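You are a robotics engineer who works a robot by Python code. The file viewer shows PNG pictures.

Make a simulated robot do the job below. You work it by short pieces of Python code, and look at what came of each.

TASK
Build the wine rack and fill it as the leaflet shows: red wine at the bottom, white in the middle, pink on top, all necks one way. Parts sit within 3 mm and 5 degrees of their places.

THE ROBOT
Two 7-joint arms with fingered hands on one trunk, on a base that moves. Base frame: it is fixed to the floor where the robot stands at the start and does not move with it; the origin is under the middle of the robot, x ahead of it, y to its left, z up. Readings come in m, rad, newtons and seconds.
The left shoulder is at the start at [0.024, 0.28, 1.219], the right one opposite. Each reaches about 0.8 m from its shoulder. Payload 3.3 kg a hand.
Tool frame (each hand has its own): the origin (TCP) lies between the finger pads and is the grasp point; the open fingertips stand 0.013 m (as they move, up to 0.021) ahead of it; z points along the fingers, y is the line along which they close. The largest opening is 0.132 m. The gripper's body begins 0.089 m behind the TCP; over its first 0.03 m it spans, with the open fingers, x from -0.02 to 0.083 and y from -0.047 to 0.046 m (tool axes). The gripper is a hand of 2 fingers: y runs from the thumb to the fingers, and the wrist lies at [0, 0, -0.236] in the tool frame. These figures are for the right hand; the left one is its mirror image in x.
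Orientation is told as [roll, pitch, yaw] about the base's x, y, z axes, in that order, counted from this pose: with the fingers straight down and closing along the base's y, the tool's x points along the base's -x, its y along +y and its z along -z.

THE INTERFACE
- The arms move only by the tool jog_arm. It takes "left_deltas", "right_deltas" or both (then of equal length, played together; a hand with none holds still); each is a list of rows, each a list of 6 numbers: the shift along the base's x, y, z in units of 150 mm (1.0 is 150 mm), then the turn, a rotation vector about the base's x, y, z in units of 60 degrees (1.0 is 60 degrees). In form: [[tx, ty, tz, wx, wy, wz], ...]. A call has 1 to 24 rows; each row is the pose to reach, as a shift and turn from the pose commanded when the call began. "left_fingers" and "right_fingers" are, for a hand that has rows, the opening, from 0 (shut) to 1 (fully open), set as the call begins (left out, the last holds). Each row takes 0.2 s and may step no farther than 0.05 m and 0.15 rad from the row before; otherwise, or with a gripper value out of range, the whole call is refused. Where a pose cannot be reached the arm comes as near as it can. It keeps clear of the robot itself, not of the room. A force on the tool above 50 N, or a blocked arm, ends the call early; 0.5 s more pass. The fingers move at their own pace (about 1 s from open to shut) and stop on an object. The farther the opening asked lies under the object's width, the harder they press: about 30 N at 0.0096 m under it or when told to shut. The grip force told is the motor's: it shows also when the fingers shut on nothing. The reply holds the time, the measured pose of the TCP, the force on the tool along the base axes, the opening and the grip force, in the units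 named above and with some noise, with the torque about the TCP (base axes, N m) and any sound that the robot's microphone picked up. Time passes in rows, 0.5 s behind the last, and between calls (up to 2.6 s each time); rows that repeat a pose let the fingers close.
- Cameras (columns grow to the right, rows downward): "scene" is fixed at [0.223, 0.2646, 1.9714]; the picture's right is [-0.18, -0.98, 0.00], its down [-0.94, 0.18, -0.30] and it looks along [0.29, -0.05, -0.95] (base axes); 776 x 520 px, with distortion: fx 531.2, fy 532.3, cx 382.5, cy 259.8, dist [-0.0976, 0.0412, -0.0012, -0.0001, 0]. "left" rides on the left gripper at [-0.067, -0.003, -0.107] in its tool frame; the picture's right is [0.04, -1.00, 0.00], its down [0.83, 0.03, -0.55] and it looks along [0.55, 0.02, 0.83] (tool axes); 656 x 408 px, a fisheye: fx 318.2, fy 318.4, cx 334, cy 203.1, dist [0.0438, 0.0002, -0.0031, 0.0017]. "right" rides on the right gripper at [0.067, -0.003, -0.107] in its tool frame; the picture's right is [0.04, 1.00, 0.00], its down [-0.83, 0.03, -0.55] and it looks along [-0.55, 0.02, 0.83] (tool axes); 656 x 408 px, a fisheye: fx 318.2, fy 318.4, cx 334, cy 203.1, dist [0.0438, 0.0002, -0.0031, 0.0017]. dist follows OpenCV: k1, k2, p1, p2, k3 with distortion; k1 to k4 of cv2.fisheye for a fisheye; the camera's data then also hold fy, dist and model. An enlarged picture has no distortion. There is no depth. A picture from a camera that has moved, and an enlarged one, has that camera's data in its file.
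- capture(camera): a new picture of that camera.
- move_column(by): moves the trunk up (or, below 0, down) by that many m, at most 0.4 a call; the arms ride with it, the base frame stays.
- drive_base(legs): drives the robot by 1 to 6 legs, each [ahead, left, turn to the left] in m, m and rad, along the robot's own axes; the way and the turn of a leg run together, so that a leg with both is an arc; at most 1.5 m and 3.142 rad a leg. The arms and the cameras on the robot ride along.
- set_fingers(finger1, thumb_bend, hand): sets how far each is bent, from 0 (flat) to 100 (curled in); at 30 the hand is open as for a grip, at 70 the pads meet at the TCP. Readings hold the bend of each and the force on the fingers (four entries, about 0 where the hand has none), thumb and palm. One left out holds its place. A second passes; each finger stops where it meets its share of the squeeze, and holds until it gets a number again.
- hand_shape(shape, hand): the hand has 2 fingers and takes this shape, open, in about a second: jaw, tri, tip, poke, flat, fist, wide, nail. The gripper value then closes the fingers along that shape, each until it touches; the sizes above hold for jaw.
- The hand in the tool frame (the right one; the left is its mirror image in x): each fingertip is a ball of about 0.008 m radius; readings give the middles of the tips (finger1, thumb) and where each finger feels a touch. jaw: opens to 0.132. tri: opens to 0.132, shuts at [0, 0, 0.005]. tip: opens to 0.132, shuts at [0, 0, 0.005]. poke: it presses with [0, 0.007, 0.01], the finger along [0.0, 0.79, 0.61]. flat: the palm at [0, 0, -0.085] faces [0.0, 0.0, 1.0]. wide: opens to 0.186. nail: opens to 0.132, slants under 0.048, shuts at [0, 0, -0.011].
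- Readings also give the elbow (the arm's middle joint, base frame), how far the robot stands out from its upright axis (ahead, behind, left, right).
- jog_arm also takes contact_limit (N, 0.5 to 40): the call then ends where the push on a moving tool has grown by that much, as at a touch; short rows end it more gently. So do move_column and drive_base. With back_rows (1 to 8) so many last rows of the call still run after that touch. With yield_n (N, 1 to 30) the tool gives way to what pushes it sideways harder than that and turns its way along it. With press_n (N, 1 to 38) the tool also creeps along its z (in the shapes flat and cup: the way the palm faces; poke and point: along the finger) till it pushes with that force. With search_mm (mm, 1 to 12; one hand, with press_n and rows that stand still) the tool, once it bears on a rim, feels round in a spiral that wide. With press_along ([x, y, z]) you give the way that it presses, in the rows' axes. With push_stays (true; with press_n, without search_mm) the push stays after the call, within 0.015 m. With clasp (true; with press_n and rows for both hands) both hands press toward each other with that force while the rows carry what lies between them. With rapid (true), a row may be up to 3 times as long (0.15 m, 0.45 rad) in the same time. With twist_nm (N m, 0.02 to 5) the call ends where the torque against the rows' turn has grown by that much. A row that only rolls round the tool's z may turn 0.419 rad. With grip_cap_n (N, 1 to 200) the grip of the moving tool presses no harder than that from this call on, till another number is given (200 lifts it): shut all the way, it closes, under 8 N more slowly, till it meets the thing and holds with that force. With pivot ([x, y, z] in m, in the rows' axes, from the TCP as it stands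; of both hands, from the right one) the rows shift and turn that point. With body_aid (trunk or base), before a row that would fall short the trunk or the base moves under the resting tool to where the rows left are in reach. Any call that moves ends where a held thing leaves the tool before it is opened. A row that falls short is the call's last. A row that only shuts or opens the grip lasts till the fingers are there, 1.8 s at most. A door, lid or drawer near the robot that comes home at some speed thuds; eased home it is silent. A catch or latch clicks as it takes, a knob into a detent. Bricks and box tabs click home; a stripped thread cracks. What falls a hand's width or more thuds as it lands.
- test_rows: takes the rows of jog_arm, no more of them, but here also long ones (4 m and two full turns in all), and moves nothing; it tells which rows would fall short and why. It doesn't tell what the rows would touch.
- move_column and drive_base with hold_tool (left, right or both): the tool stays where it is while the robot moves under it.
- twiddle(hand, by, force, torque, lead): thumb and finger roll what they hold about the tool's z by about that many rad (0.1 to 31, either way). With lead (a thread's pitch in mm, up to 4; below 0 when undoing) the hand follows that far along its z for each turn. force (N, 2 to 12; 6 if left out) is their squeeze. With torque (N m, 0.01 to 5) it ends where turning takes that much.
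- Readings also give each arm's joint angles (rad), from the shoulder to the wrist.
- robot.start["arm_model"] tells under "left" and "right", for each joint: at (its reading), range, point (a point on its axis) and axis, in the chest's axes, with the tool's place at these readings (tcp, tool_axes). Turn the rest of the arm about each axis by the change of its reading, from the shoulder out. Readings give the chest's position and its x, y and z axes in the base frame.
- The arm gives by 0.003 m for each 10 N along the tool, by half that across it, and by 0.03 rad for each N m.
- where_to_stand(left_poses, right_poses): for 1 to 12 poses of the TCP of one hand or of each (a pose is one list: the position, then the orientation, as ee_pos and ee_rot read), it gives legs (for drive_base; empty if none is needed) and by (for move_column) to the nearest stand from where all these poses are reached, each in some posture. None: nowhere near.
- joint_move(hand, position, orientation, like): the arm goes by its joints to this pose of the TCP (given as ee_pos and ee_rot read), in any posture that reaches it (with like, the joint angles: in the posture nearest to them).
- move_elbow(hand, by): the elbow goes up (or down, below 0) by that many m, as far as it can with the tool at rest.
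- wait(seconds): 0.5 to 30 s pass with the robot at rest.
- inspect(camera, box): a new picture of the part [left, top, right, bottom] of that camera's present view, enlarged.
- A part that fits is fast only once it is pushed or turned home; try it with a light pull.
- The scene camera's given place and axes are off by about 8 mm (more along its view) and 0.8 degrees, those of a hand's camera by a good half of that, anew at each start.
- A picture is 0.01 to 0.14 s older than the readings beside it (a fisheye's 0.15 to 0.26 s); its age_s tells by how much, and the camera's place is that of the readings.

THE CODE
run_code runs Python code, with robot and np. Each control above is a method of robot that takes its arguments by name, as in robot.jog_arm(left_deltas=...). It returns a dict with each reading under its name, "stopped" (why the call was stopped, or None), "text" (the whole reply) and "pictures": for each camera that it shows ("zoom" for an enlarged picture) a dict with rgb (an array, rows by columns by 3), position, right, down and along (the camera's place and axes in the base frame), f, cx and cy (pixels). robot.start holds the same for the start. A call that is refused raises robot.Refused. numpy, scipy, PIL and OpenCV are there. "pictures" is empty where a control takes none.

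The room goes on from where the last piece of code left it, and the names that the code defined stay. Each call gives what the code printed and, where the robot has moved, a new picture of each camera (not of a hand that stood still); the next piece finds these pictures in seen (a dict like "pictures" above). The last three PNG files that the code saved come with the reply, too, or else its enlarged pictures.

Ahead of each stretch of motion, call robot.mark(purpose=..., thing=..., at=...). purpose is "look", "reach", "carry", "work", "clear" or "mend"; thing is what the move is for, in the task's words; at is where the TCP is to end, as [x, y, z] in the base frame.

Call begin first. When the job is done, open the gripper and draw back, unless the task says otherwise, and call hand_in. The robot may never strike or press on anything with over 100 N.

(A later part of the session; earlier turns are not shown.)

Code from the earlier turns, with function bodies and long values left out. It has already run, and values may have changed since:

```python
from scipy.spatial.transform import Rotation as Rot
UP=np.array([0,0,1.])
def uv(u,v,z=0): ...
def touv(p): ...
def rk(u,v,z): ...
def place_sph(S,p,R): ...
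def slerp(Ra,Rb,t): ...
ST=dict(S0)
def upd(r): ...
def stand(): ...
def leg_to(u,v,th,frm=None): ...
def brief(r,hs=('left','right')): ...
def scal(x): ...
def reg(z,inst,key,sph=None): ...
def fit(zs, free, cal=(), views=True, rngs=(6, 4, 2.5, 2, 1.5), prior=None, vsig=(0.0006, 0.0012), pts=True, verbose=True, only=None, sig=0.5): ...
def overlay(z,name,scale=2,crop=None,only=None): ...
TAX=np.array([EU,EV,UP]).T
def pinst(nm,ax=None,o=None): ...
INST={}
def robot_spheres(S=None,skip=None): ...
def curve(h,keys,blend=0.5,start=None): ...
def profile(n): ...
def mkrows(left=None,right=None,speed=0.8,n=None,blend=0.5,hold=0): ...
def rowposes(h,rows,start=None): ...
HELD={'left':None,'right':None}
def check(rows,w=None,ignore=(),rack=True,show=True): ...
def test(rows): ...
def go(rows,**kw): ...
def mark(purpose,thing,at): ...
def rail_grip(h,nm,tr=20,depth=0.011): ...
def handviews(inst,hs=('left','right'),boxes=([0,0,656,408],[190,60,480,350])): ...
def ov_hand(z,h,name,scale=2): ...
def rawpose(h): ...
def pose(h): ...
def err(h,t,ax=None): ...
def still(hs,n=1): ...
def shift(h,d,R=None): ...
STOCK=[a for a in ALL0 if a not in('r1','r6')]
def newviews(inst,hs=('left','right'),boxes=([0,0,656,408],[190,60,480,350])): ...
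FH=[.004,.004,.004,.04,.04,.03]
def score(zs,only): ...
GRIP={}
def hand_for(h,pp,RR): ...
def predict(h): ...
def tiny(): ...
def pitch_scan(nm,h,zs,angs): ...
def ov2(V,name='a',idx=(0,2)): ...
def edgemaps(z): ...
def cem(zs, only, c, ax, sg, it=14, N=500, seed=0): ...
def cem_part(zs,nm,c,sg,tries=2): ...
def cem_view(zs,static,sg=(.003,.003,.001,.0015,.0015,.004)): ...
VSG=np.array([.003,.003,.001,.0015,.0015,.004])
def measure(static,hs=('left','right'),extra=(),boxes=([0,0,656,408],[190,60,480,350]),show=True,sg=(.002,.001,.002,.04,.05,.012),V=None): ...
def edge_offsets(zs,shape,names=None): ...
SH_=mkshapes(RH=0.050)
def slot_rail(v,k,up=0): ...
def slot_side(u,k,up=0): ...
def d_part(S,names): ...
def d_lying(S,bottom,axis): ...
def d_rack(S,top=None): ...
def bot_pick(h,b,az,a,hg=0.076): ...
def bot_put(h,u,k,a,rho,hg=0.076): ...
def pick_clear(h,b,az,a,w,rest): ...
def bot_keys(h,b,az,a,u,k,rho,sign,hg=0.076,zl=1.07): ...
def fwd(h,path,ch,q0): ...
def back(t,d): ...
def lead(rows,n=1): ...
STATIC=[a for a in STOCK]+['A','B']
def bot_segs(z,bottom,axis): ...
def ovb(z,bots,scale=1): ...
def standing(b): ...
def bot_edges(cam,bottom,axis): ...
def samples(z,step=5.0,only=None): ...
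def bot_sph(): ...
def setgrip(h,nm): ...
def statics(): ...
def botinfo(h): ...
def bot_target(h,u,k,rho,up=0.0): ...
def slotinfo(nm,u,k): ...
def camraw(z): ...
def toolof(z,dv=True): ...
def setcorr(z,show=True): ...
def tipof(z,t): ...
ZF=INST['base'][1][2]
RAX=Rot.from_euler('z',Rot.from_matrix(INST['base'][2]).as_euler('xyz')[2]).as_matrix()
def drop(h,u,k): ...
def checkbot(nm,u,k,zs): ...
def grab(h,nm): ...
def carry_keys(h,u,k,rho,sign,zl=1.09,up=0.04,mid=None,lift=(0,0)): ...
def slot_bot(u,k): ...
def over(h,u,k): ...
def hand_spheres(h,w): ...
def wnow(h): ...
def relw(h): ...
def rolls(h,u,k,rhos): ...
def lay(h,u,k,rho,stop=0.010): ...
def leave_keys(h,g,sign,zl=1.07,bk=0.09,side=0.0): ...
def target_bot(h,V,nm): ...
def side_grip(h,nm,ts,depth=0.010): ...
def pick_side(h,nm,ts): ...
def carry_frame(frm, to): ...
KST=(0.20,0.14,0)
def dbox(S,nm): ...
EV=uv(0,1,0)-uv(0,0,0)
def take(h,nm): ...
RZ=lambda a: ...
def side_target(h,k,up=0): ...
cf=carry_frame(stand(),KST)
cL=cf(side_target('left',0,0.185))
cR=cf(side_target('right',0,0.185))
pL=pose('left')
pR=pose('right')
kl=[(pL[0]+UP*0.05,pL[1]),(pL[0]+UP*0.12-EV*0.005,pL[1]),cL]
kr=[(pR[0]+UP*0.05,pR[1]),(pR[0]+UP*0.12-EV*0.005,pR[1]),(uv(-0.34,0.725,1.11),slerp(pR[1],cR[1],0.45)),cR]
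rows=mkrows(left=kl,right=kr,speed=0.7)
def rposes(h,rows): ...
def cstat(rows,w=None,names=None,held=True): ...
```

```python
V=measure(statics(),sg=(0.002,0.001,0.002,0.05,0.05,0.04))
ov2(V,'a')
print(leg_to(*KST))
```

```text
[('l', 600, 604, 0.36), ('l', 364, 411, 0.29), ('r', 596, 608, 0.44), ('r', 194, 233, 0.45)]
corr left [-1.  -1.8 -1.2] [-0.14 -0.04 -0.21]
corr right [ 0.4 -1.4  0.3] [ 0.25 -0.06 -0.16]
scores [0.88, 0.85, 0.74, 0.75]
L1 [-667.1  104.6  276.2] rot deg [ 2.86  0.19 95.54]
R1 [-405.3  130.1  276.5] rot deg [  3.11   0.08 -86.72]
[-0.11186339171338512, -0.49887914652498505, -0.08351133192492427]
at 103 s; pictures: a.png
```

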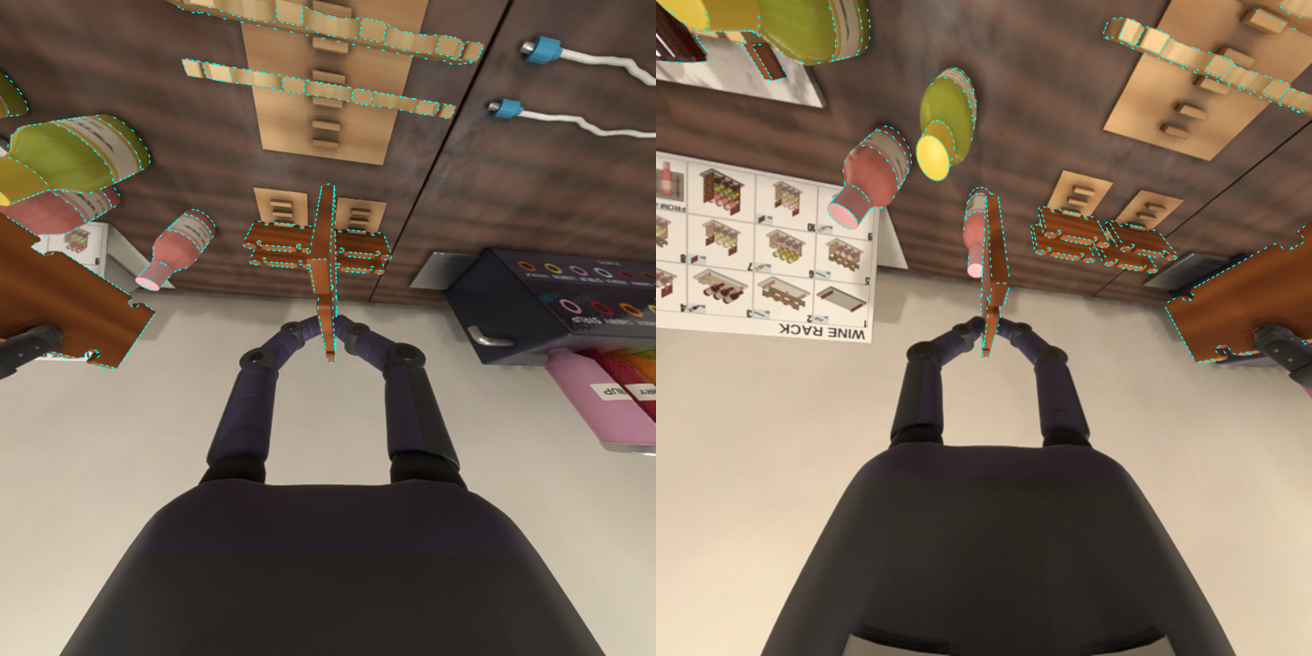

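```python
mark('carry','side boards',side_target('left',0)[0])
r=upd(robot.drive_base(legs=[leg_to(*KST)]));brief(r)
V=measure(statics(),sg=(0.002,0.001,0.002,0.03,0.03,0.02))
ov2(V,'a')
hL=side_target('left',0,0.042);hR=side_target('right',0,0.042)
rows=mkrows(left=[hL],right=[hR],speed=0.6)
check(rows);cstat(rows);test(rows)
```

```text
t 106.7 stopped None stand (np.float64(0.1993), np.float64(0.1418), np.float64(-0.2)) chest z 1.2498 []
  left uvz [0.0713 0.6149 1.1166] F [0.7, -0.2, -1.1] T [0.04, 0.01, -0.04] w 0.0041 grip 30.3 q [ 2.29  0.15 -1.97  1.71 -1.2   0.21  1.6 ]
  right uvz [0.3385 0.6334 1.1158] F [-0.3, 0.4, -0.3] T [-0.01, -0.01, 0.02] w 0.0057 grip 29.9 q [ 2.23  0.27 -1.92  1.8  -1.21  0.05  1.47]
[('l', 912, 917, 0.41), ('l', 279, 311, 0.53), ('r', 632, 645, 0.46), ('r', 156, 189, 0.5)]
corr left [-1.  -0.1 -2.5] [-0.06  0.03 -0.13]
corr right [-0.7  0.1 -1.3] [0.21 0.07 0.03]
scores [0.86, 0.73, 0.83, 0.7]
L1 [-131.9    1.1  275.1] rot deg [ 3.61 -0.21 91.85]
R1 [131.2   5.1 276. ] rot deg [  2.79   0.03 -91.18]
left 7 rows {'bottle': (0.034, 6), 'leaf': (0.145, 6), 'rack': (0.066, 6), 'heldrack': (0.018, 6), 'other': (0.146, 0), 'marg': (0.297, 0)} qend [ 1.97  0.2  -2.13  1.8  -0.97 -0.17  1.61]
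right 7 rows {'bottle': (0.031, 6), 'leaf': (0.132, 6), 'rack': (0.064, 6), 'heldrack': (0.018, 6), 'other': (0.146, 0), 'marg': (0.285, 0)} qend [ 1.92  0.29 -2.1   1.86 -0.97 -0.32  1.46]
left hand [223 201 174 147 120 102  93] 
   held [149 127 100  72  45  26  17]
right hand [222 200 172 145 118 101  92] 
   held [150 128 100  73  45  26  17]
test: every row is in reach
left fingertips at the last pose, as now bent (base frame): [[0.616, 0.096, 0.969], [0.609, 0.114, 0.969]]
right fingertips at the last pose, as now bent (base frame): [[0.7, -0.142, 0.967], [0.705, -0.159, 0.968]]
at 107 s; pictures: scene, right, left, a.png
```

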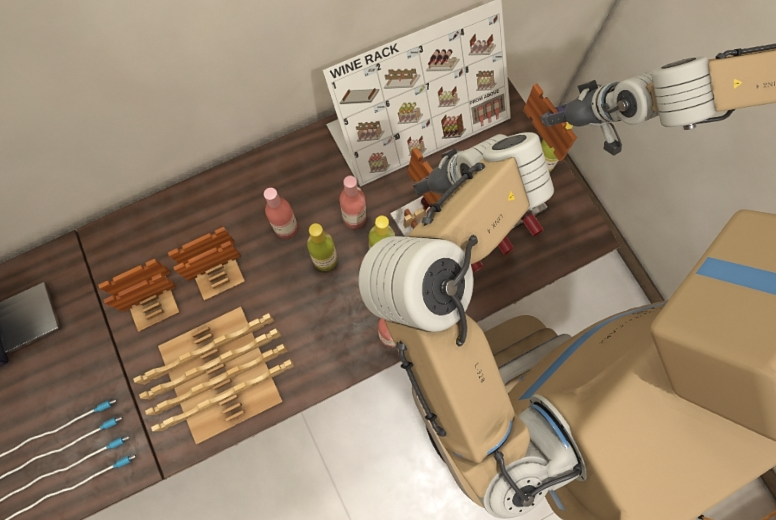

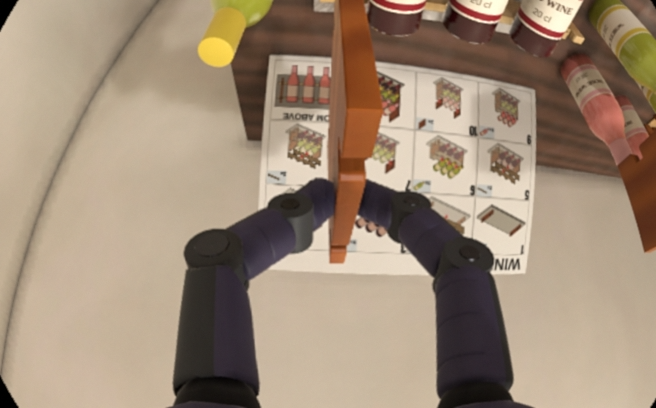

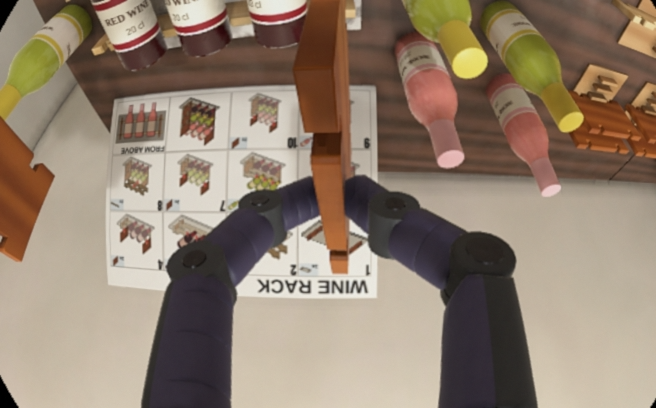

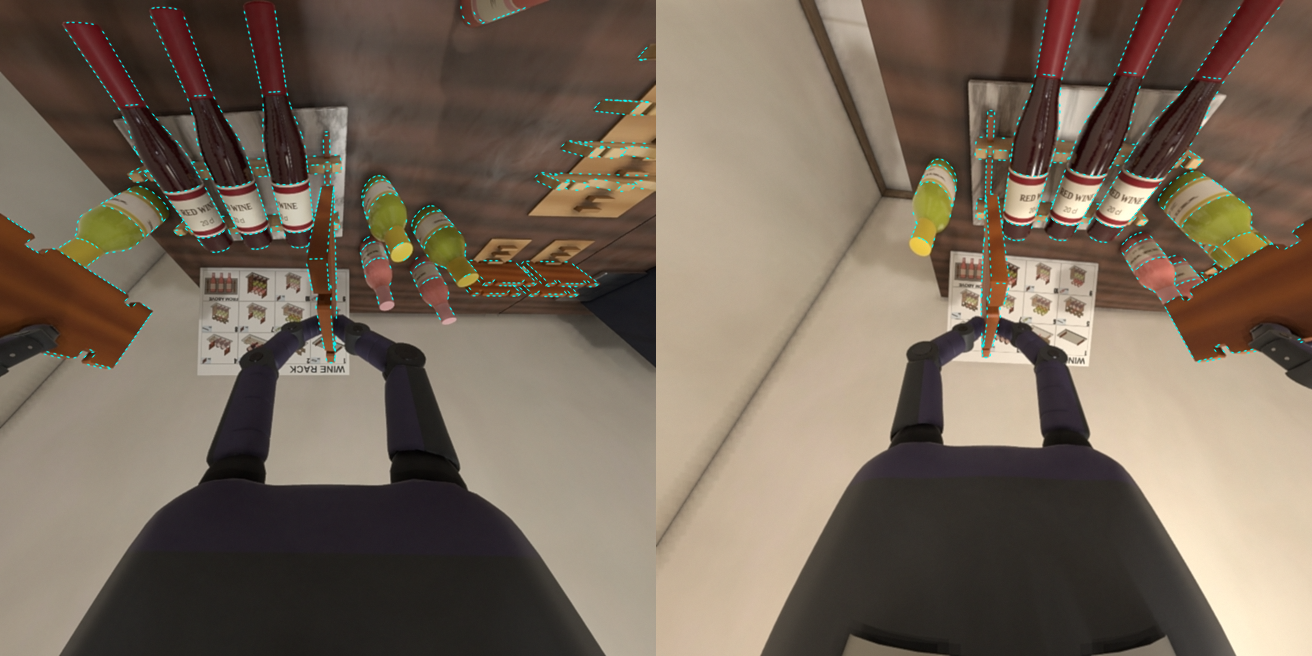

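```python
mark('carry','side boards',side_target('left',0)[0])
r=go(rows)
err('left',hL);err('right',hR)
V=measure(statics(),sg=(0.001,0.001,0.001,0.02,0.02,0.015))
ov2(V,'a',idx=(1,3))
```

```text
t 109.2 stopped None stand (np.float64(0.1991), np.float64(0.1419), np.float64(-0.2)) chest z 1.2482 []
  left uvz [0.0686 0.6151 0.97  ] F [-0.2, -0.3, -1.0] T [0.0, 0.01, 0.02] w 0.0041 grip 30.2 q [ 1.97  0.19 -2.1   1.82 -1.02 -0.18  1.64]
  right uvz [0.3412 0.6288 0.9705] F [-0.4, -0.8, -0.3] T [0.02, -0.01, 0.01] w 0.0057 grip 30.2 q [ 1.92  0.31 -2.06  1.88 -1.01 -0.33  1.46]
  >> ["left joints allow a turn about the tool's z of: [4.712, -1.571]", "right joints allow a turn about the tool's z of: [1.745, -4.538]"]
err left [-0.1 -0.3 -2.1] [0.09 0.24 0.23]
err right [ 0.  -1.3  0.4] [-0.16 -0.07  0.05]
[('l', 800, 839, 0.49), ('l', 376, 473, 0.6), ('r', 584, 602, 0.55), ('r', 423, 439, 0.45)]
corr left [-0.1 -1.4 -0.4] [ 0.05 -0.09 -0.21]
corr right [-0.4  0.9 -0.7] [ 0.18 -0.16  0.16]
scores [0.78, 0.72, 0.8, 0.69]
L1 [-133.6   -1.3  133.8] rot deg [-0.92 -0.73 90.37]
R1 [135.9  -0.6 133. ] rot deg [ -0.01  -0.25 -89.79]
at 109 s; pictures: scene, right, left, a.png
```

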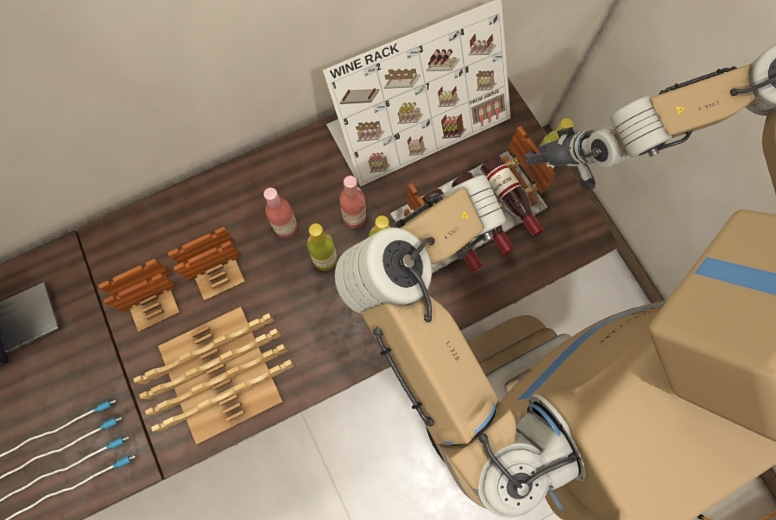

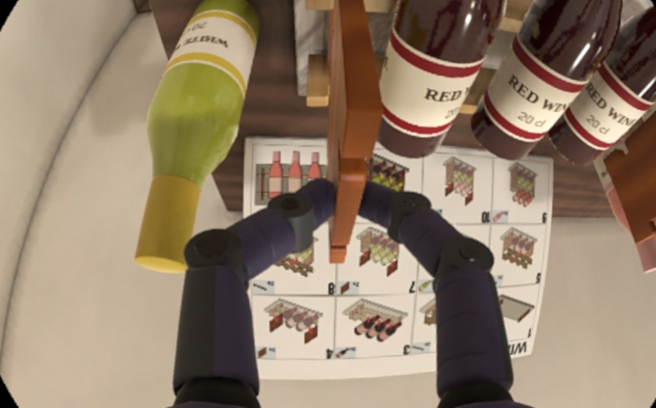

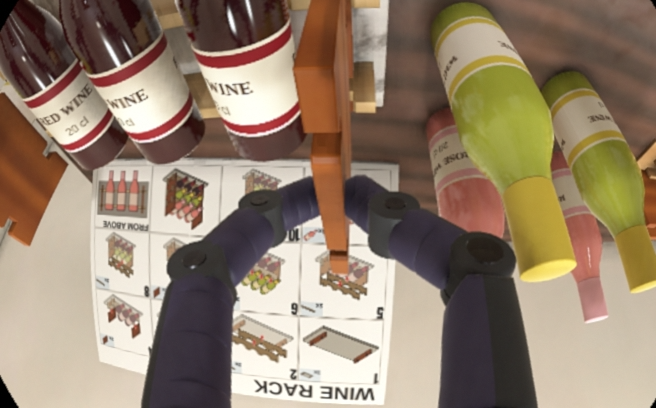

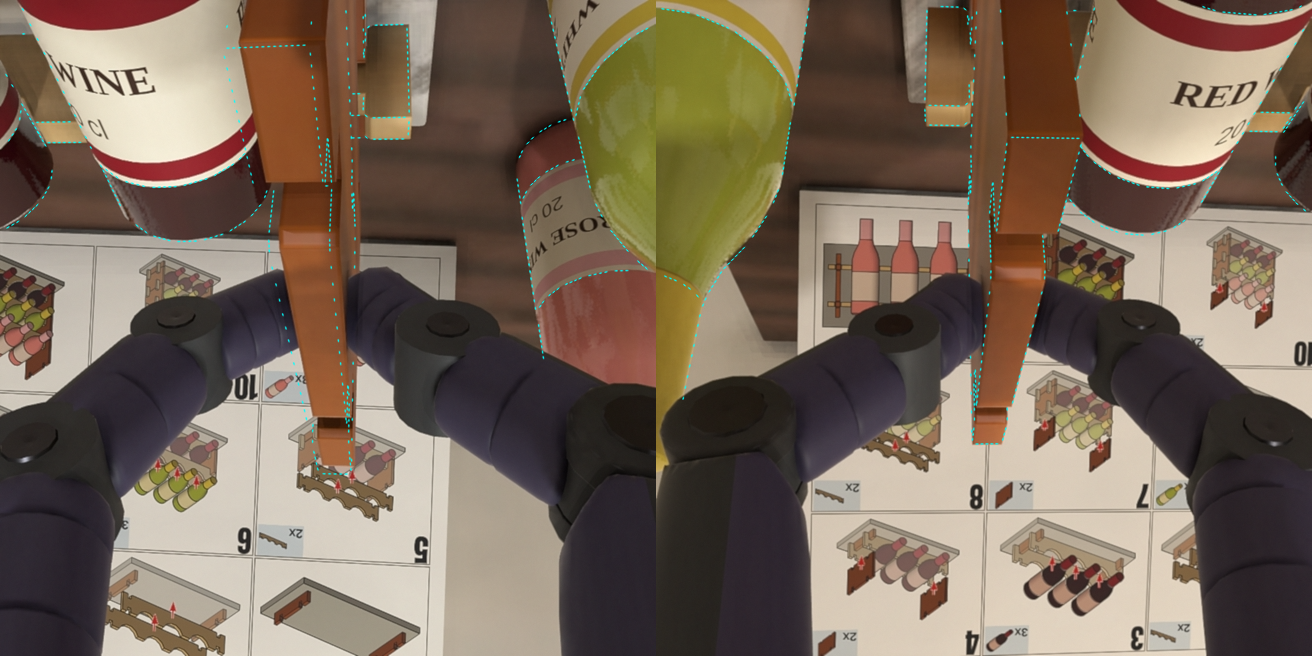

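```python
print(FH,VSG)
V=measure(statics(),sg=(0.002,0.002,0.002,0.03,0.03,0.02),V=V)
ov2(V,'a',idx=(1,3));ov2(V,'b',idx=(0,2))
```

```text
[0.004, 0.004, 0.004, 0.04, 0.04, 0.03] [0.003  0.003  0.001  0.0015 0.0015 0.004 ]
[('l', 823, 836, 0.43), ('l', 469, 474, 0.43), ('r', 584, 601, 0.5), ('r', 425, 439, 0.45)]
corr left [-0.  -1.4 -0.4] [ 0.06 -0.09 -0.21]
corr right [-0.4  0.8 -0.7] [ 0.19 -0.17  0.17]
scores [0.81, 0.72, 0.8, 0.7]
L1 [-134.7   -1.6  132.2] rot deg [-0.28 -0.12 90.06]
R1 [135.8  -0.7 133. ] rot deg [  0.01  -0.24 -89.78]
at 109 s; pictures: a.png, b.png
```

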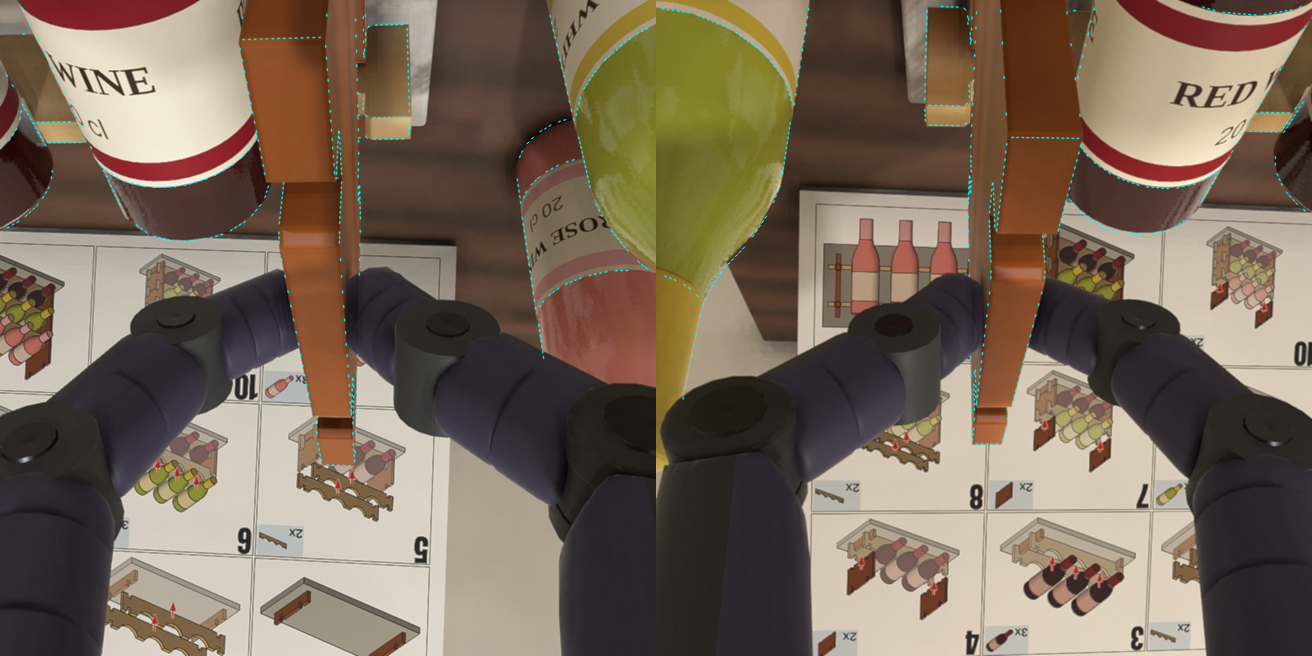

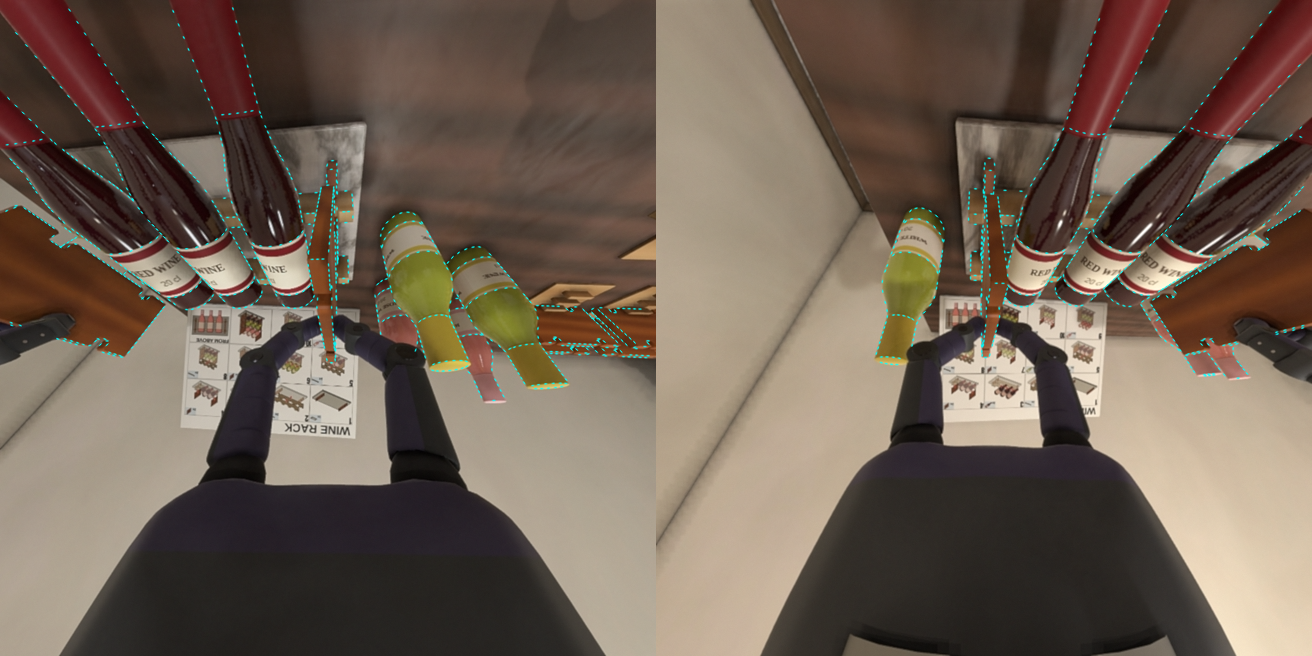

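```python
kl=[side_target('left',0,0.030),side_target('left',0,0.0)]
kr=[side_target('right',0,0.030),side_target('right',0,0.0)]
rows=mkrows(left=kl,right=kr,speed=0.4,n=5)
mark('carry','side boards',kl[-1][0])
r=go(rows,contact_limit=8)
err('left',kl[-1],RAX);err('right',kr[-1],RAX)
V=measure(statics(),sg=(0.002,0.002,0.002,0.02,0.02,0.015))
ov2(V,'a',idx=(1,3));ov2(V,'b',idx=(0,2))
```

```text
t 111.4 stopped None stand (np.float64(0.199), np.float64(0.1419), np.float64(-0.2)) chest z 1.2515 []
  left uvz [0.0691 0.6166 0.931 ] F [0.2, 0.8, 0.4] T [0.01, 0.02, 0.0] w 0.0042 grip 29.7 q [ 1.87  0.16 -2.16  1.76 -0.94 -0.26  1.59]
  right uvz [0.3402 0.6308 0.9291] F [0.3, 0.3, -0.6] T [-0.04, 0.02, 0.0] w 0.0057 grip 29.9 q [ 1.8   0.29 -2.12  1.82 -0.94 -0.43  1.43]
  >> ["left joints allow a turn about the tool's z of: [4.712, -1.571]", "right joints allow a turn about the tool's z of: [1.745, -4.538]"]
err left [0.  1.2 1. ] [ 0.   -0.22 -0.49]
err right [-0.3  0.7  1. ] [ 0.22  0.09 -0.13]
[('l', 738, 746, 0.55), ('l', 458, 497, 0.53), ('r', 533, 540, 0.54), ('r', 456, 467, 0.6)]
corr left [ 0.6 -2.7  0. ] [ 0.07  0.02 -0.19]
corr right [ 0.5 -0.3 -1.3] [ 0.19 -0.21 -0.09]
scores [0.85, 0.72, 0.83, 0.69]
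L1 [-134.     1.3   90. ] rot deg [ 0.61 -0.51 90.04]
R1 [135.5  -0.9  90.4] rot deg [ -0.55   0.01 -90.26]
at 111 s; pictures: scene, right, left, a.png, b.png
```

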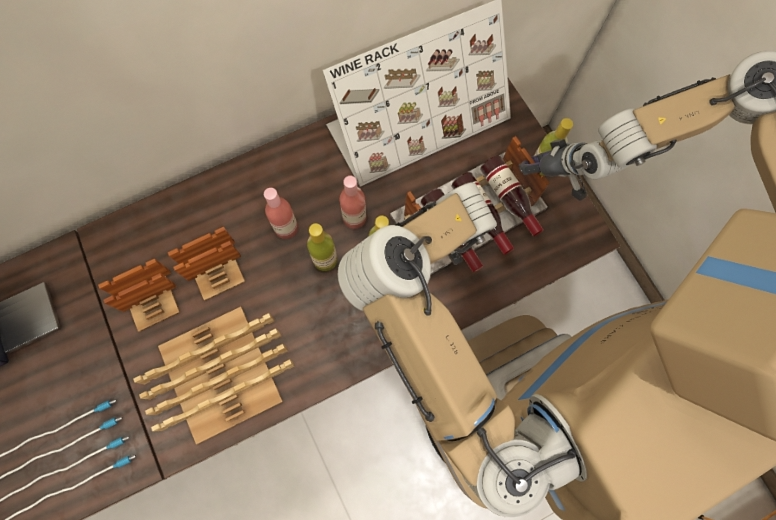

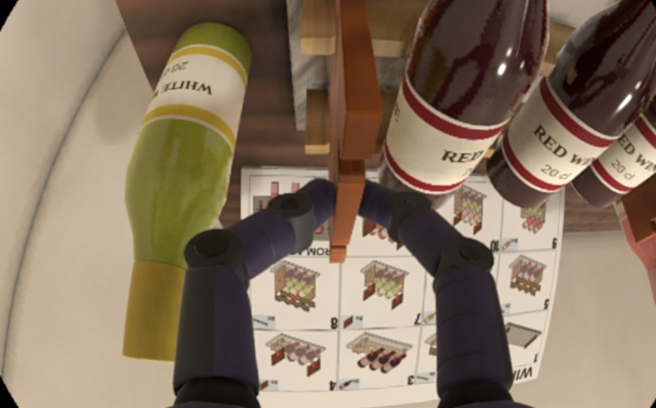

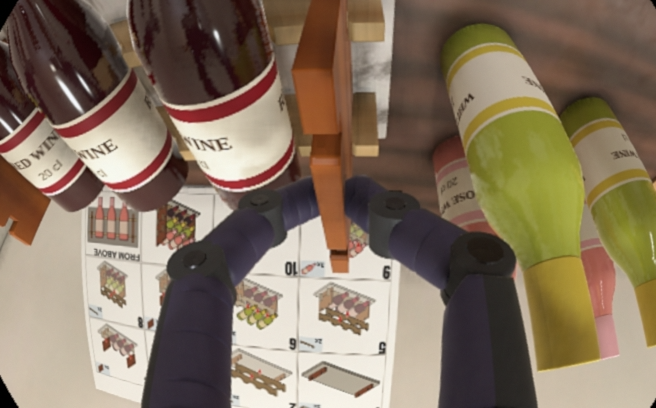

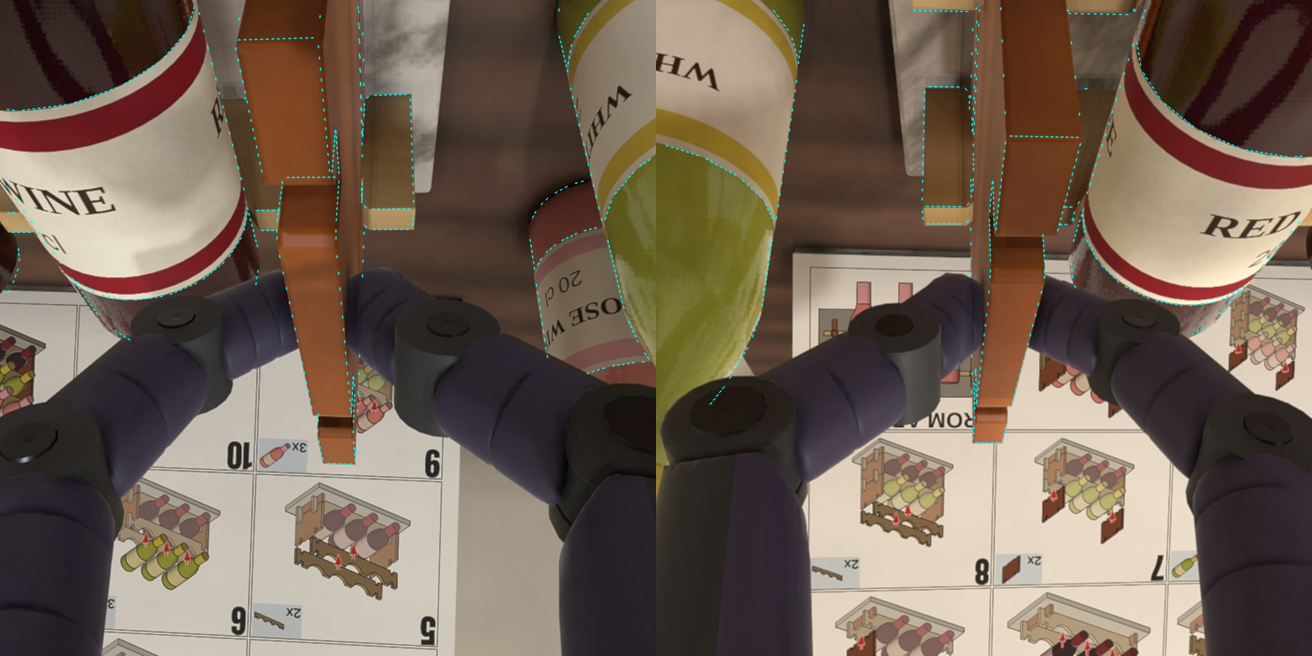

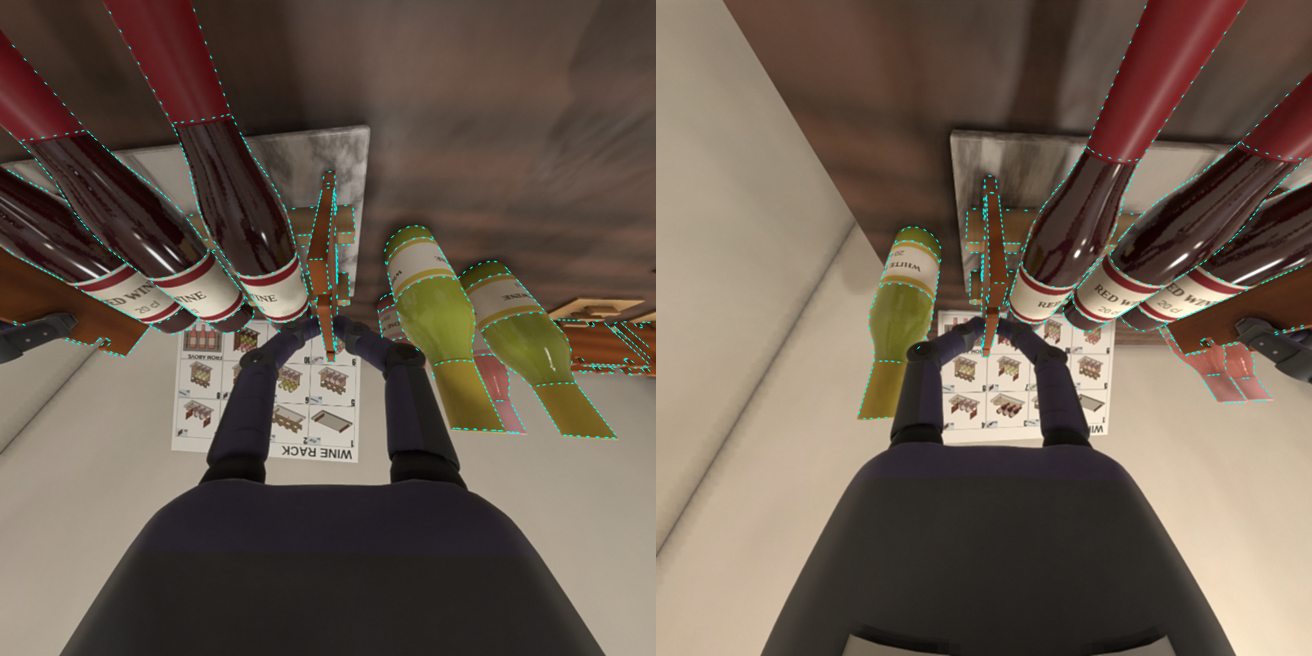

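```python
rows=mkrows(left=shift('left',-UP*0.004),right=shift('right',-UP*0.004),n=2,hold=1)
mark('work','side boards',pose('left')[0]-UP*0.002)
z0=[pose(h)[0][2] for h in('left','right')]
r=go(rows,contact_limit=12)
print([pose(h)[0][2]-z for h,z in zip(('left','right'),z0)])
V=measure(statics(),sg=(0.001,0.001,0.002,0.02,0.02,0.015))
tiny()
```

```text
t 112.2 stopped None stand (np.float64(0.1991), np.float64(0.1418), np.float64(-0.2)) chest z 1.2514 []
  left uvz [0.0699 0.614  0.9284] F [-1.5, 1.1, 6.7] T [0.05, -0.01, -0.04] w 0.0046 grip 29.9 q [ 1.86  0.16 -2.17  1.76 -0.93 -0.26  1.59]
  right uvz [0.341  0.6299 0.9277] F [-0.3, -0.2, 6.2] T [0.01, -0.02, 0.02] w 0.0063 grip 30.2 q [ 1.8   0.29 -2.12  1.82 -0.93 -0.44  1.42]
  >> ["left joints allow a turn about the tool's z of: [4.712, -1.571]", "right joints allow a turn about the tool's z of: [1.745, -4.538]"]
[np.float64(-0.0030000000000000027), np.float64(-0.0007999999999999119)]
[('l', 706, 726, 0.59), ('l', 414, 497, 0.63), ('r', 499, 536, 0.61), ('r', 381, 465, 0.76)]
corr left [ 0.8 -1.6  1.4] [ 0.08  0.06 -0.23]
corr right [-0.1 -0.3 -1. ] [ 0.01 -0.09  0.06]
scores [0.81, 0.73, 0.81, 0.69]
L1 [-133.6    1.    94.4] rot deg [ 0.65 -1.08 90.09]
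R1 [133.4  -1.5  90.6] rot deg [  0.27  -0.13 -90.44]
at 112 s; pictures: scene, tiny.png
```

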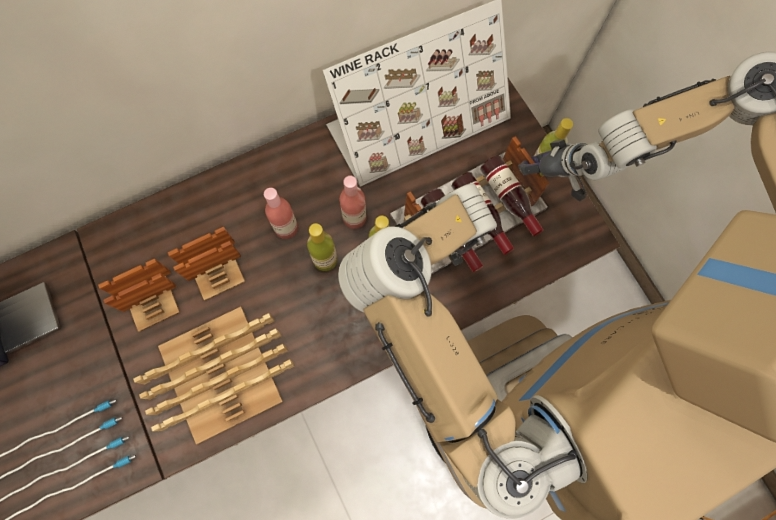

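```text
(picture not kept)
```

```python
def nominal(h,nm,tgt):
    p,R=tgt;R0=INST[nm][2]
    R=max([R,R@RZ(180)],key=lambda Q:np.trace(Q.T@R0));INST[nm][1]=p.copy();INST[nm][2]=R.copy();setgrip(h,nm)
nominal('left','L1',slot_side(-0.135,0));nominal('right','R1',slot_side(0.135,0))
V=measure(statics(),sg=(0.0007,0.0007,0.0007,0.01,0.01,0.01),boxes=([0,0,656,408],[190,60,480,350]))
ov2(V,'b',idx=(0,2));ov2(V,'a',idx=(1,3))
print(np.round(SH_['rail'][0][:40]*1000,1).tolist())
for h,nm in(('left','r4'),('right','r5')):
    g=rail_grip(h,nm);print(touv(g[0]),np.round(TAX.T@g[1],2))
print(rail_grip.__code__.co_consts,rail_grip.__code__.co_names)
```

```text
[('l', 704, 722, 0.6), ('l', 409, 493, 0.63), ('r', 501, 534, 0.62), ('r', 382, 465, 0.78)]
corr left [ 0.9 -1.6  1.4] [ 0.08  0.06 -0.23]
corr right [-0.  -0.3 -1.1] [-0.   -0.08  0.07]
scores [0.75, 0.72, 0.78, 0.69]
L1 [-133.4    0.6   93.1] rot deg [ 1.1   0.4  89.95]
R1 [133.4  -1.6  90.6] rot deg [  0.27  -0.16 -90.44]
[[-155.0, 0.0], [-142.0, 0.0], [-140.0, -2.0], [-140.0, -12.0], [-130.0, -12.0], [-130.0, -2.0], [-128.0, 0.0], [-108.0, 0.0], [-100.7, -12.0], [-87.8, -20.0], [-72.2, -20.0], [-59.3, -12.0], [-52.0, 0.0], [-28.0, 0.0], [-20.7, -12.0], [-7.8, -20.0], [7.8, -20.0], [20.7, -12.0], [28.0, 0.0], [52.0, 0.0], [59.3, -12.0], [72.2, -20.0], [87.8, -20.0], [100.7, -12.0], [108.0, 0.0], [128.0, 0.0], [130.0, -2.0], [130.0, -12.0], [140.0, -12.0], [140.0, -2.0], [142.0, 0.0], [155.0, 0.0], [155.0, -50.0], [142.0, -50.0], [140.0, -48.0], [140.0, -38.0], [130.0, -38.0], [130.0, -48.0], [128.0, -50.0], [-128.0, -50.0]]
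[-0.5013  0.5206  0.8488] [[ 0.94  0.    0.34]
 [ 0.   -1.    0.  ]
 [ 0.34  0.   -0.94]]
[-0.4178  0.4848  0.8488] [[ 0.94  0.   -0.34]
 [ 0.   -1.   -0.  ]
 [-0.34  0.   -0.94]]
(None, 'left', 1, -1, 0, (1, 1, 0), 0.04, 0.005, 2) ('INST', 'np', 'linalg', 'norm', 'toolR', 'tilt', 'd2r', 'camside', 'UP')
at 112 s; pictures: b.png, a.png
```

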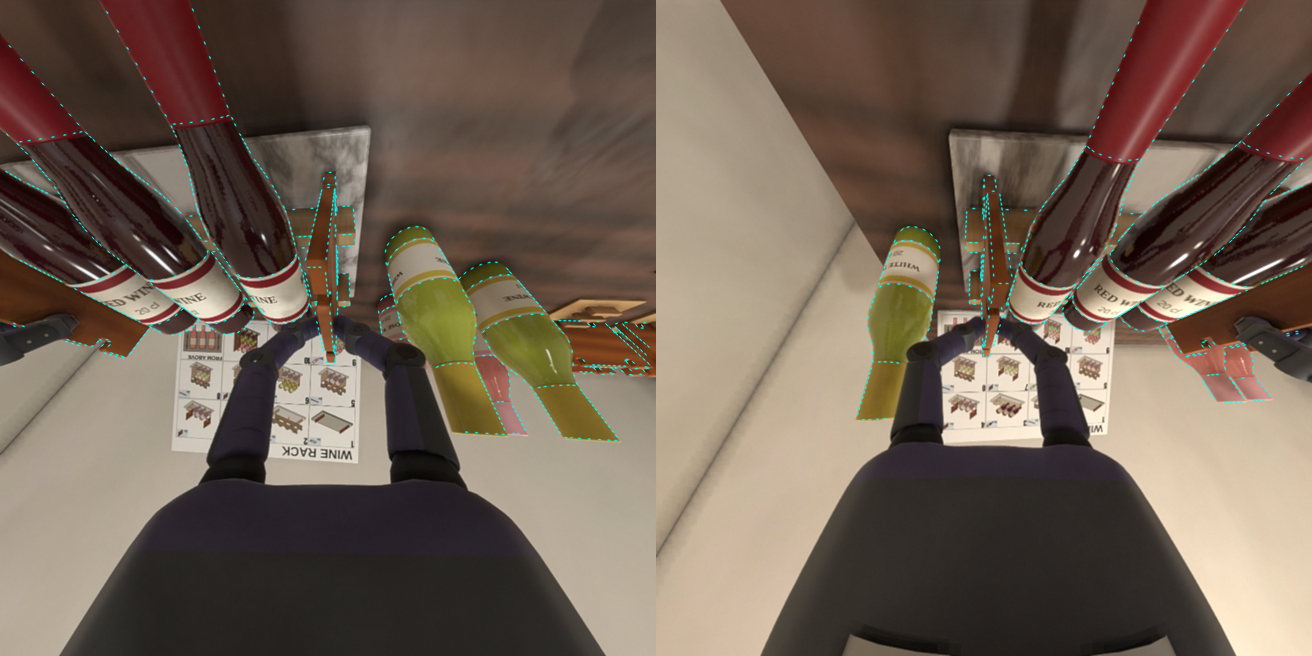

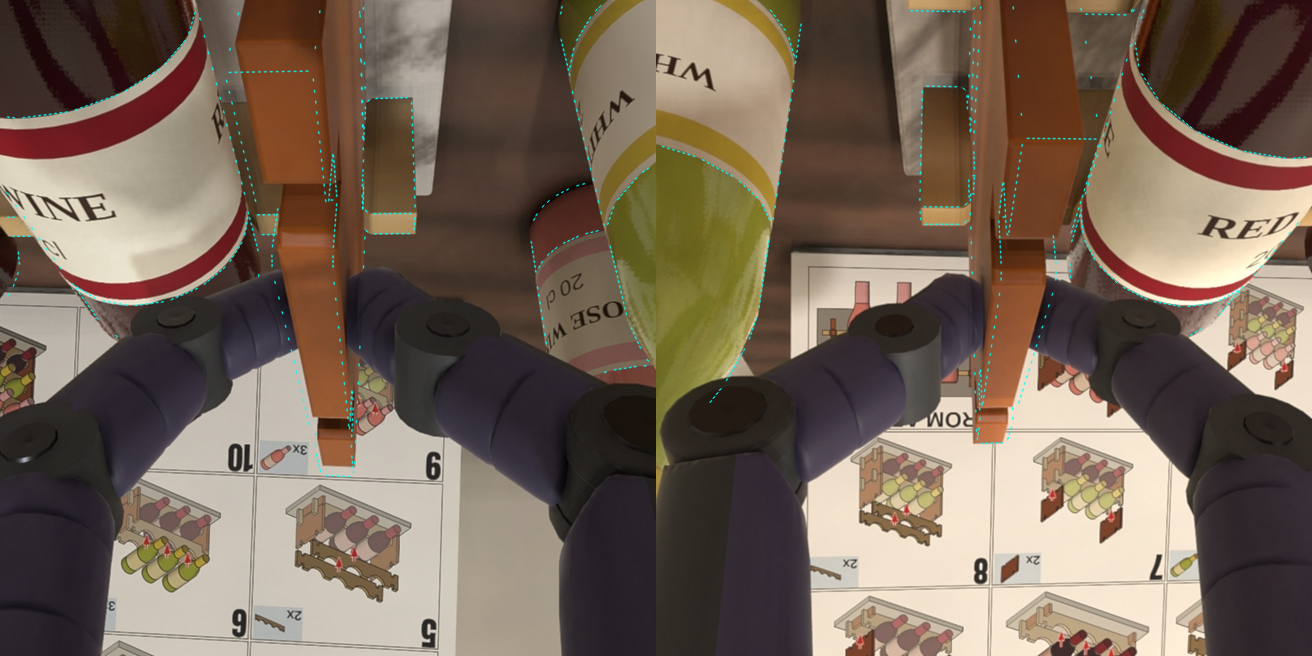

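```python
import dis
def ddis(f):
    out=[]
    for i in dis.get_instructions(f):
        if i.opname in('RESUME','PUSH_NULL','PRECALL','CACHE','EXTENDED_ARG'):continue
        out.append(f"{i.opname.replace('LOAD_','L').replace('STORE_','S').replace('BINARY_','B')}:{i.argrepr}" if i.argrepr else i.opname)
    print(' '.join(out))
ddis(measure)
ddis(cem_part);ddis(cem_view)
```

```text
LCONST:('left', 'right') GET_ITER LFAST_AND_CLEAR:h SWAP BUILD_LIST SWAP GET_ITER FOR_ITER:to L3 SFAST:h LGLOBAL:HELD LFAST:h BINARY_SUBSCR POP_JUMP_IF_NOT_NONE:to L2 JUMP_BACKWARD:to L1 LGLOBAL:GRIP LFAST:h BINARY_SUBSCR LCONST:0 BINARY_SUBSCR LIST_APPEND JUMP_BACKWARD:to L1 END_FOR POP_TOP SFAST:held SFAST:h LGLOBAL:len + NULL LFAST:boxes CALL SFAST:nb LCONST:('left', 'right') GET_ITER FOR_ITER:to L6 SFAST:h LGLOBAL:HELD LFAST:h BINARY_SUBSCR POP_JUMP_IF_NOT_NONE:to L5 JUMP_BACKWARD:to L4 LGLOBAL:predict + NULL LFAST:h CALL POP_TOP JUMP_BACKWARD:to L4 END_FOR POP_TOP LFAST:V COPY TO_BOOL POP_JUMP_IF_TRUE:to L7 POP_TOP LGLOBAL:newviews + NULL LGLOBAL:list + NULL LFAST:static CALL LFAST:held BOP:+ LFAST_LFAST:hs, boxes CALL SFAST:V BUILD_LIST SFAST:sc LGLOBAL:enumerate + NULL LFAST:hs CALL GET_ITER FOR_ITER:to L11 UNPACK_SEQUENCE SFAST_SFAST:i, h LFAST_LFAST:V, nb LFAST:i BOP:* LFAST_LFAST:nb, i BOP:* LFAST:nb BOP:+ BINARY_SLICE SFAST:Vi LGLOBAL:HELD LFAST:h BINARY_SUBSCR POP_JUMP_IF_NONE:to L9 LFAST:sc LATTR:append + NULL|self LGLOBAL:cem_part + NULL LFAST:Vi LGLOBAL:GRIP LFAST:h BINARY_SUBSCR LCONST:0 BINARY_SUBSCR LGLOBAL:pose + NULL LFAST:h CALL LCONST:0 BINARY_SUBSCR LFAST:sg CALL CALL POP_TOP LGLOBAL:setgrip + NULL LFAST:h LGLOBAL:GRIP LFAST:h BINARY_SUBSCR LCONST:0 BINARY_SUBSCR CALL POP_TOP LFAST:sc LATTR:append + NULL|self LGLOBAL:cem_view + NULL LFAST:Vi LGLOBAL:list + NULL LFAST:static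 CALL CALL CALL POP_TOP LGLOBAL:setcorr + NULL LFAST:Vi LCONST:0 BINARY_SUBSCR LCONST:False CALL POP_TOP LGLOBAL:HELD LFAST:h BINARY_SUBSCR POP_JUMP_IF_NOT_NONE:to L10 JUMP_BACKWARD:to L8 LGLOBAL:predict + NULL LFAST:h CALL POP_TOP JUMP_BACKWARD:to L8 END_FOR POP_TOP LGLOBAL:fit + NULL LFAST:V LGLOBAL:list + NULL LFAST:extra CALL BOP:+ LFAST:held GET_ITER LFAST_AND_CLEAR:a SWAP BUILD_MAP SWAP GET_ITER FOR_ITER:to L13 SFAST_LFAST:a, a LGLOBAL:FH MAP_ADD JUMP_BACKWARD:to L12 END_FOR POP_TOP SWAP SFAST:a LCONST:True LGLOBAL:VSG LCONST:(6, 4, 3, 2, 2) LFAST:show LCONST:('views', 'vsig', 'rngs', 'verbose') CALL_KW SFAST:sd LGLOBAL:enumerate + NULL LFAST:hs CALL GET_ITER FOR_ITER:to L16 UNPACK_SEQUENCE SFAST_SFAST:i, h LGLOBAL:setcorr + NULL LFAST_LFAST:V, nb LFAST:i BOP:* BINARY_SUBSCR LFAST:show CALL POP_TOP LGLOBAL:HELD LFAST:h BINARY_SUBSCR POP_JUMP_IF_NOT_NONE:to L15 JUMP_BACKWARD:to L14 LGLOBAL:setgrip + NULL LFAST:h LGLOBAL:GRIP LFAST:h BINARY_SUBSCR LCONST:0 BINARY_SUBSCR CALL POP_TOP JUMP_BACKWARD:to L14 END_FOR POP_TOP LFAST:show TO_BOOL POP_JUMP_IF_FALSE:to L17 LGLOBAL:print + NULL LCONST:'scores' LFAST:sc CALL POP_TOP LFAST:held GET_ITER FOR_ITER:to L19 SFAST:a LGLOBAL:pinst + NULL LFAST:a LGLOBAL:RAX LGLOBAL:rk + NULL LCONST:0 LCONST:0 LGLOBAL:ZF CALL CALL POP_TOP JUMP_BACKWARD:to L18 END_FOR POP_TOP LFAST:V RETURN_VALUE SWAP POP_TOP SWAP SFAST:h RERAISE SWAP POP_TOP SWAP SFAST:a RERAISE
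LGLOBAL:INST LFAST:nm BINARY_SUBSCR UNPACK_SEQUENCE SFAST_SFAST:k, p SFAST:R LGLOBAL:max + NULL LGLOBAL:range + NULL LFAST:tries CALL GET_ITER LFAST_AND_CLEAR:i SWAP BUILD_LIST SWAP GET_ITER FOR_ITER:to L2 SFAST:i LGLOBAL:cem + NULL LFAST_LFAST:zs, nm BUILD_LIST LFAST_LFAST:c, R LFAST_LFAST:sg, i LCONST:('seed',) CALL_KW LIST_APPEND JUMP_BACKWARD:to L1 END_FOR POP_TOP SWAP SFAST:i LCONST:<code object <lambda> at 0x7fe6aeff2bf0, file "<string>", line 34> MAKE_FUNCTION LCONST:('key',) CALL_KW UNPACK_SEQUENCE SFAST_SFAST:t, Q SFAST_LFAST:sc, k LFAST_LFAST:c, t BOP:+ LFAST_LFAST:Q, p LFAST:c BOP:- BOP:@ BOP:+ LFAST_LFAST:Q, R BOP:@ BUILD_LIST LGLOBAL:INST LFAST:nm STORE_SUBSCR LGLOBAL:round + NULL LGLOBAL:float + NULL LFAST:sc CALL LCONST:2 CALL RETURN_VALUE SWAP POP_TOP SWAP SFAST:i RERAISE
LGLOBAL:campose + NULL LFAST:zs LCONST:0 BINARY_SUBSCR CALL UNPACK_SEQUENCE SFAST_SFAST:cam, _ LGLOBAL:cem + NULL LFAST_LFAST:zs, static LFAST:cam LGLOBAL:np LATTR:eye + NULL|self LCONST:3 CALL LFAST:sg CALL UNPACK_SEQUENCE SFAST_SFAST:t, Q SFAST:sc LGLOBAL:VIEW LFAST:zs LCONST:0 BINARY_SUBSCR LCONST:'key' BINARY_SUBSCR COPY COPY BINARY_SUBSCR LGLOBAL:np LATTR:r_ LFAST:t UNARY_NEGATIVE LGLOBAL:Rot LATTR:from_matrix + NULL|self LFAST:Q CALL LATTR:as_rotvec + NULL|self CALL UNARY_NEGATIVE BUILD_TUPLE BINARY_SUBSCR BOP:+= SWAP SWAP STORE_SUBSCR LGLOBAL:round + NULL LGLOBAL:float + NULL LFAST:sc CALL LCONST:2 CALL RETURN_VALUE
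at 112 s; pictures: none, as the robot has not moved
```

```python
def put(h,z):
    p,R=toolof(z);nm,t,Rr=GRIP[h];INST[nm]=[INST[nm][0],p+R@t,R@Rr]
def cp(nm): return [INST[nm][0],INST[nm][1].copy(),INST[nm][2].copy()]
def measure2(static,hs=('left','right'),boxes=([0,0,656,408],[190,60,480,350]),sgs=((0.0005,0.0005,0.0005,0.01,0.01,0.01),(0.0015,0.0015,0.0015,0.03,0.03,0.02)),V=None,show=True,tries=2,extra=()):
    held=[GRIP[h][0] for h in('left','right') if HELD[h] is not None];nb=len(boxes)
    for h in('left','right'):
        if HELD[h] is not None: predict(h)
    V=V or newviews(list(static)+held,hs,boxes);sc=[]
    for i,h in enumerate(hs):
        Vi=V[nb*i:nb*i+nb]
        if HELD[h] is not None: put(h,Vi[0])
        sc.append(cem_view(Vi,list(static)));setcorr(Vi[0],False)
        if HELD[h] is not None:
            nm=GRIP[h][0];put(h,Vi[0]);I0=cp(nm);C=[]
            for sg in (None,)+tuple(sgs):
                for j in range(1 if sg is None else tries):
                    INST[nm]=[I0[0],I0[1].copy(),I0[2].copy()]
                    if sg is not None:
                        c=toolof(Vi[0])[0];t,Q,s=cem(Vi,[nm],c,I0[2],sg,seed=j);INST[nm]=[I0[0],c+t+Q@(I0[1]-c),Q@I0[2]]
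                    fit(Vi,{nm:FH},views=False,rngs=(3,2,1.5),verbose=False,only=[nm])
                    C.append((score(Vi,[nm]),cp(nm)))
            b=max(C,key=lambda c:c[0]);INST[nm]=b[1];sc.append([round(float(c[0]),2) for c in C]);setgrip(h,nm)
    fit(V+list(extra),{a:FH for a in held},views=True,vsig=VSG,rngs=(3,2,2),verbose=show)
    for i,h in enumerate(hs):
        setcorr(V[nb*i],show)
        if HELD[h] is not None: setgrip(h,GRIP[h][0])
    if show: print('scores',sc)
    for a in held: pinst(a,RAX,rk(0,0,ZF))
    return V
import time;t0=time.time()
nominal('left','L1',slot_side(-0.135,0));nominal('right','R1',slot_side(0.135,0))
V=measure2(statics(),tries=3);print(time.time()-t0)
ov2(V,'a',idx=(1,3))
```

```text
[('l', 693, 714, 0.47), ('l', 472, 480, 0.43), ('r', 525, 534, 0.5), ('r', 456, 468, 0.55)]
corr left [ 0.9 -1.5  1.2] [ 0.1   0.07 -0.2 ]
corr right [-0.  -0.2 -1.1] [-0.02 -0.09  0.09]
scores [0.72, [0.42, 0.84, 0.84, 0.84, 0.84, 0.84, 0.84], 0.69, [0.72, 0.76, 0.76, 0.76, 0.76, 0.76, 0.76]]
L1 [-134.    -0.4   90.1] rot deg [ 0.85  0.01 89.74]
R1 [134.9  -0.2  90.2] rot deg [  0.07  -0.28 -90.19]
10.591106414794922
at 112 s; pictures: a.png
```

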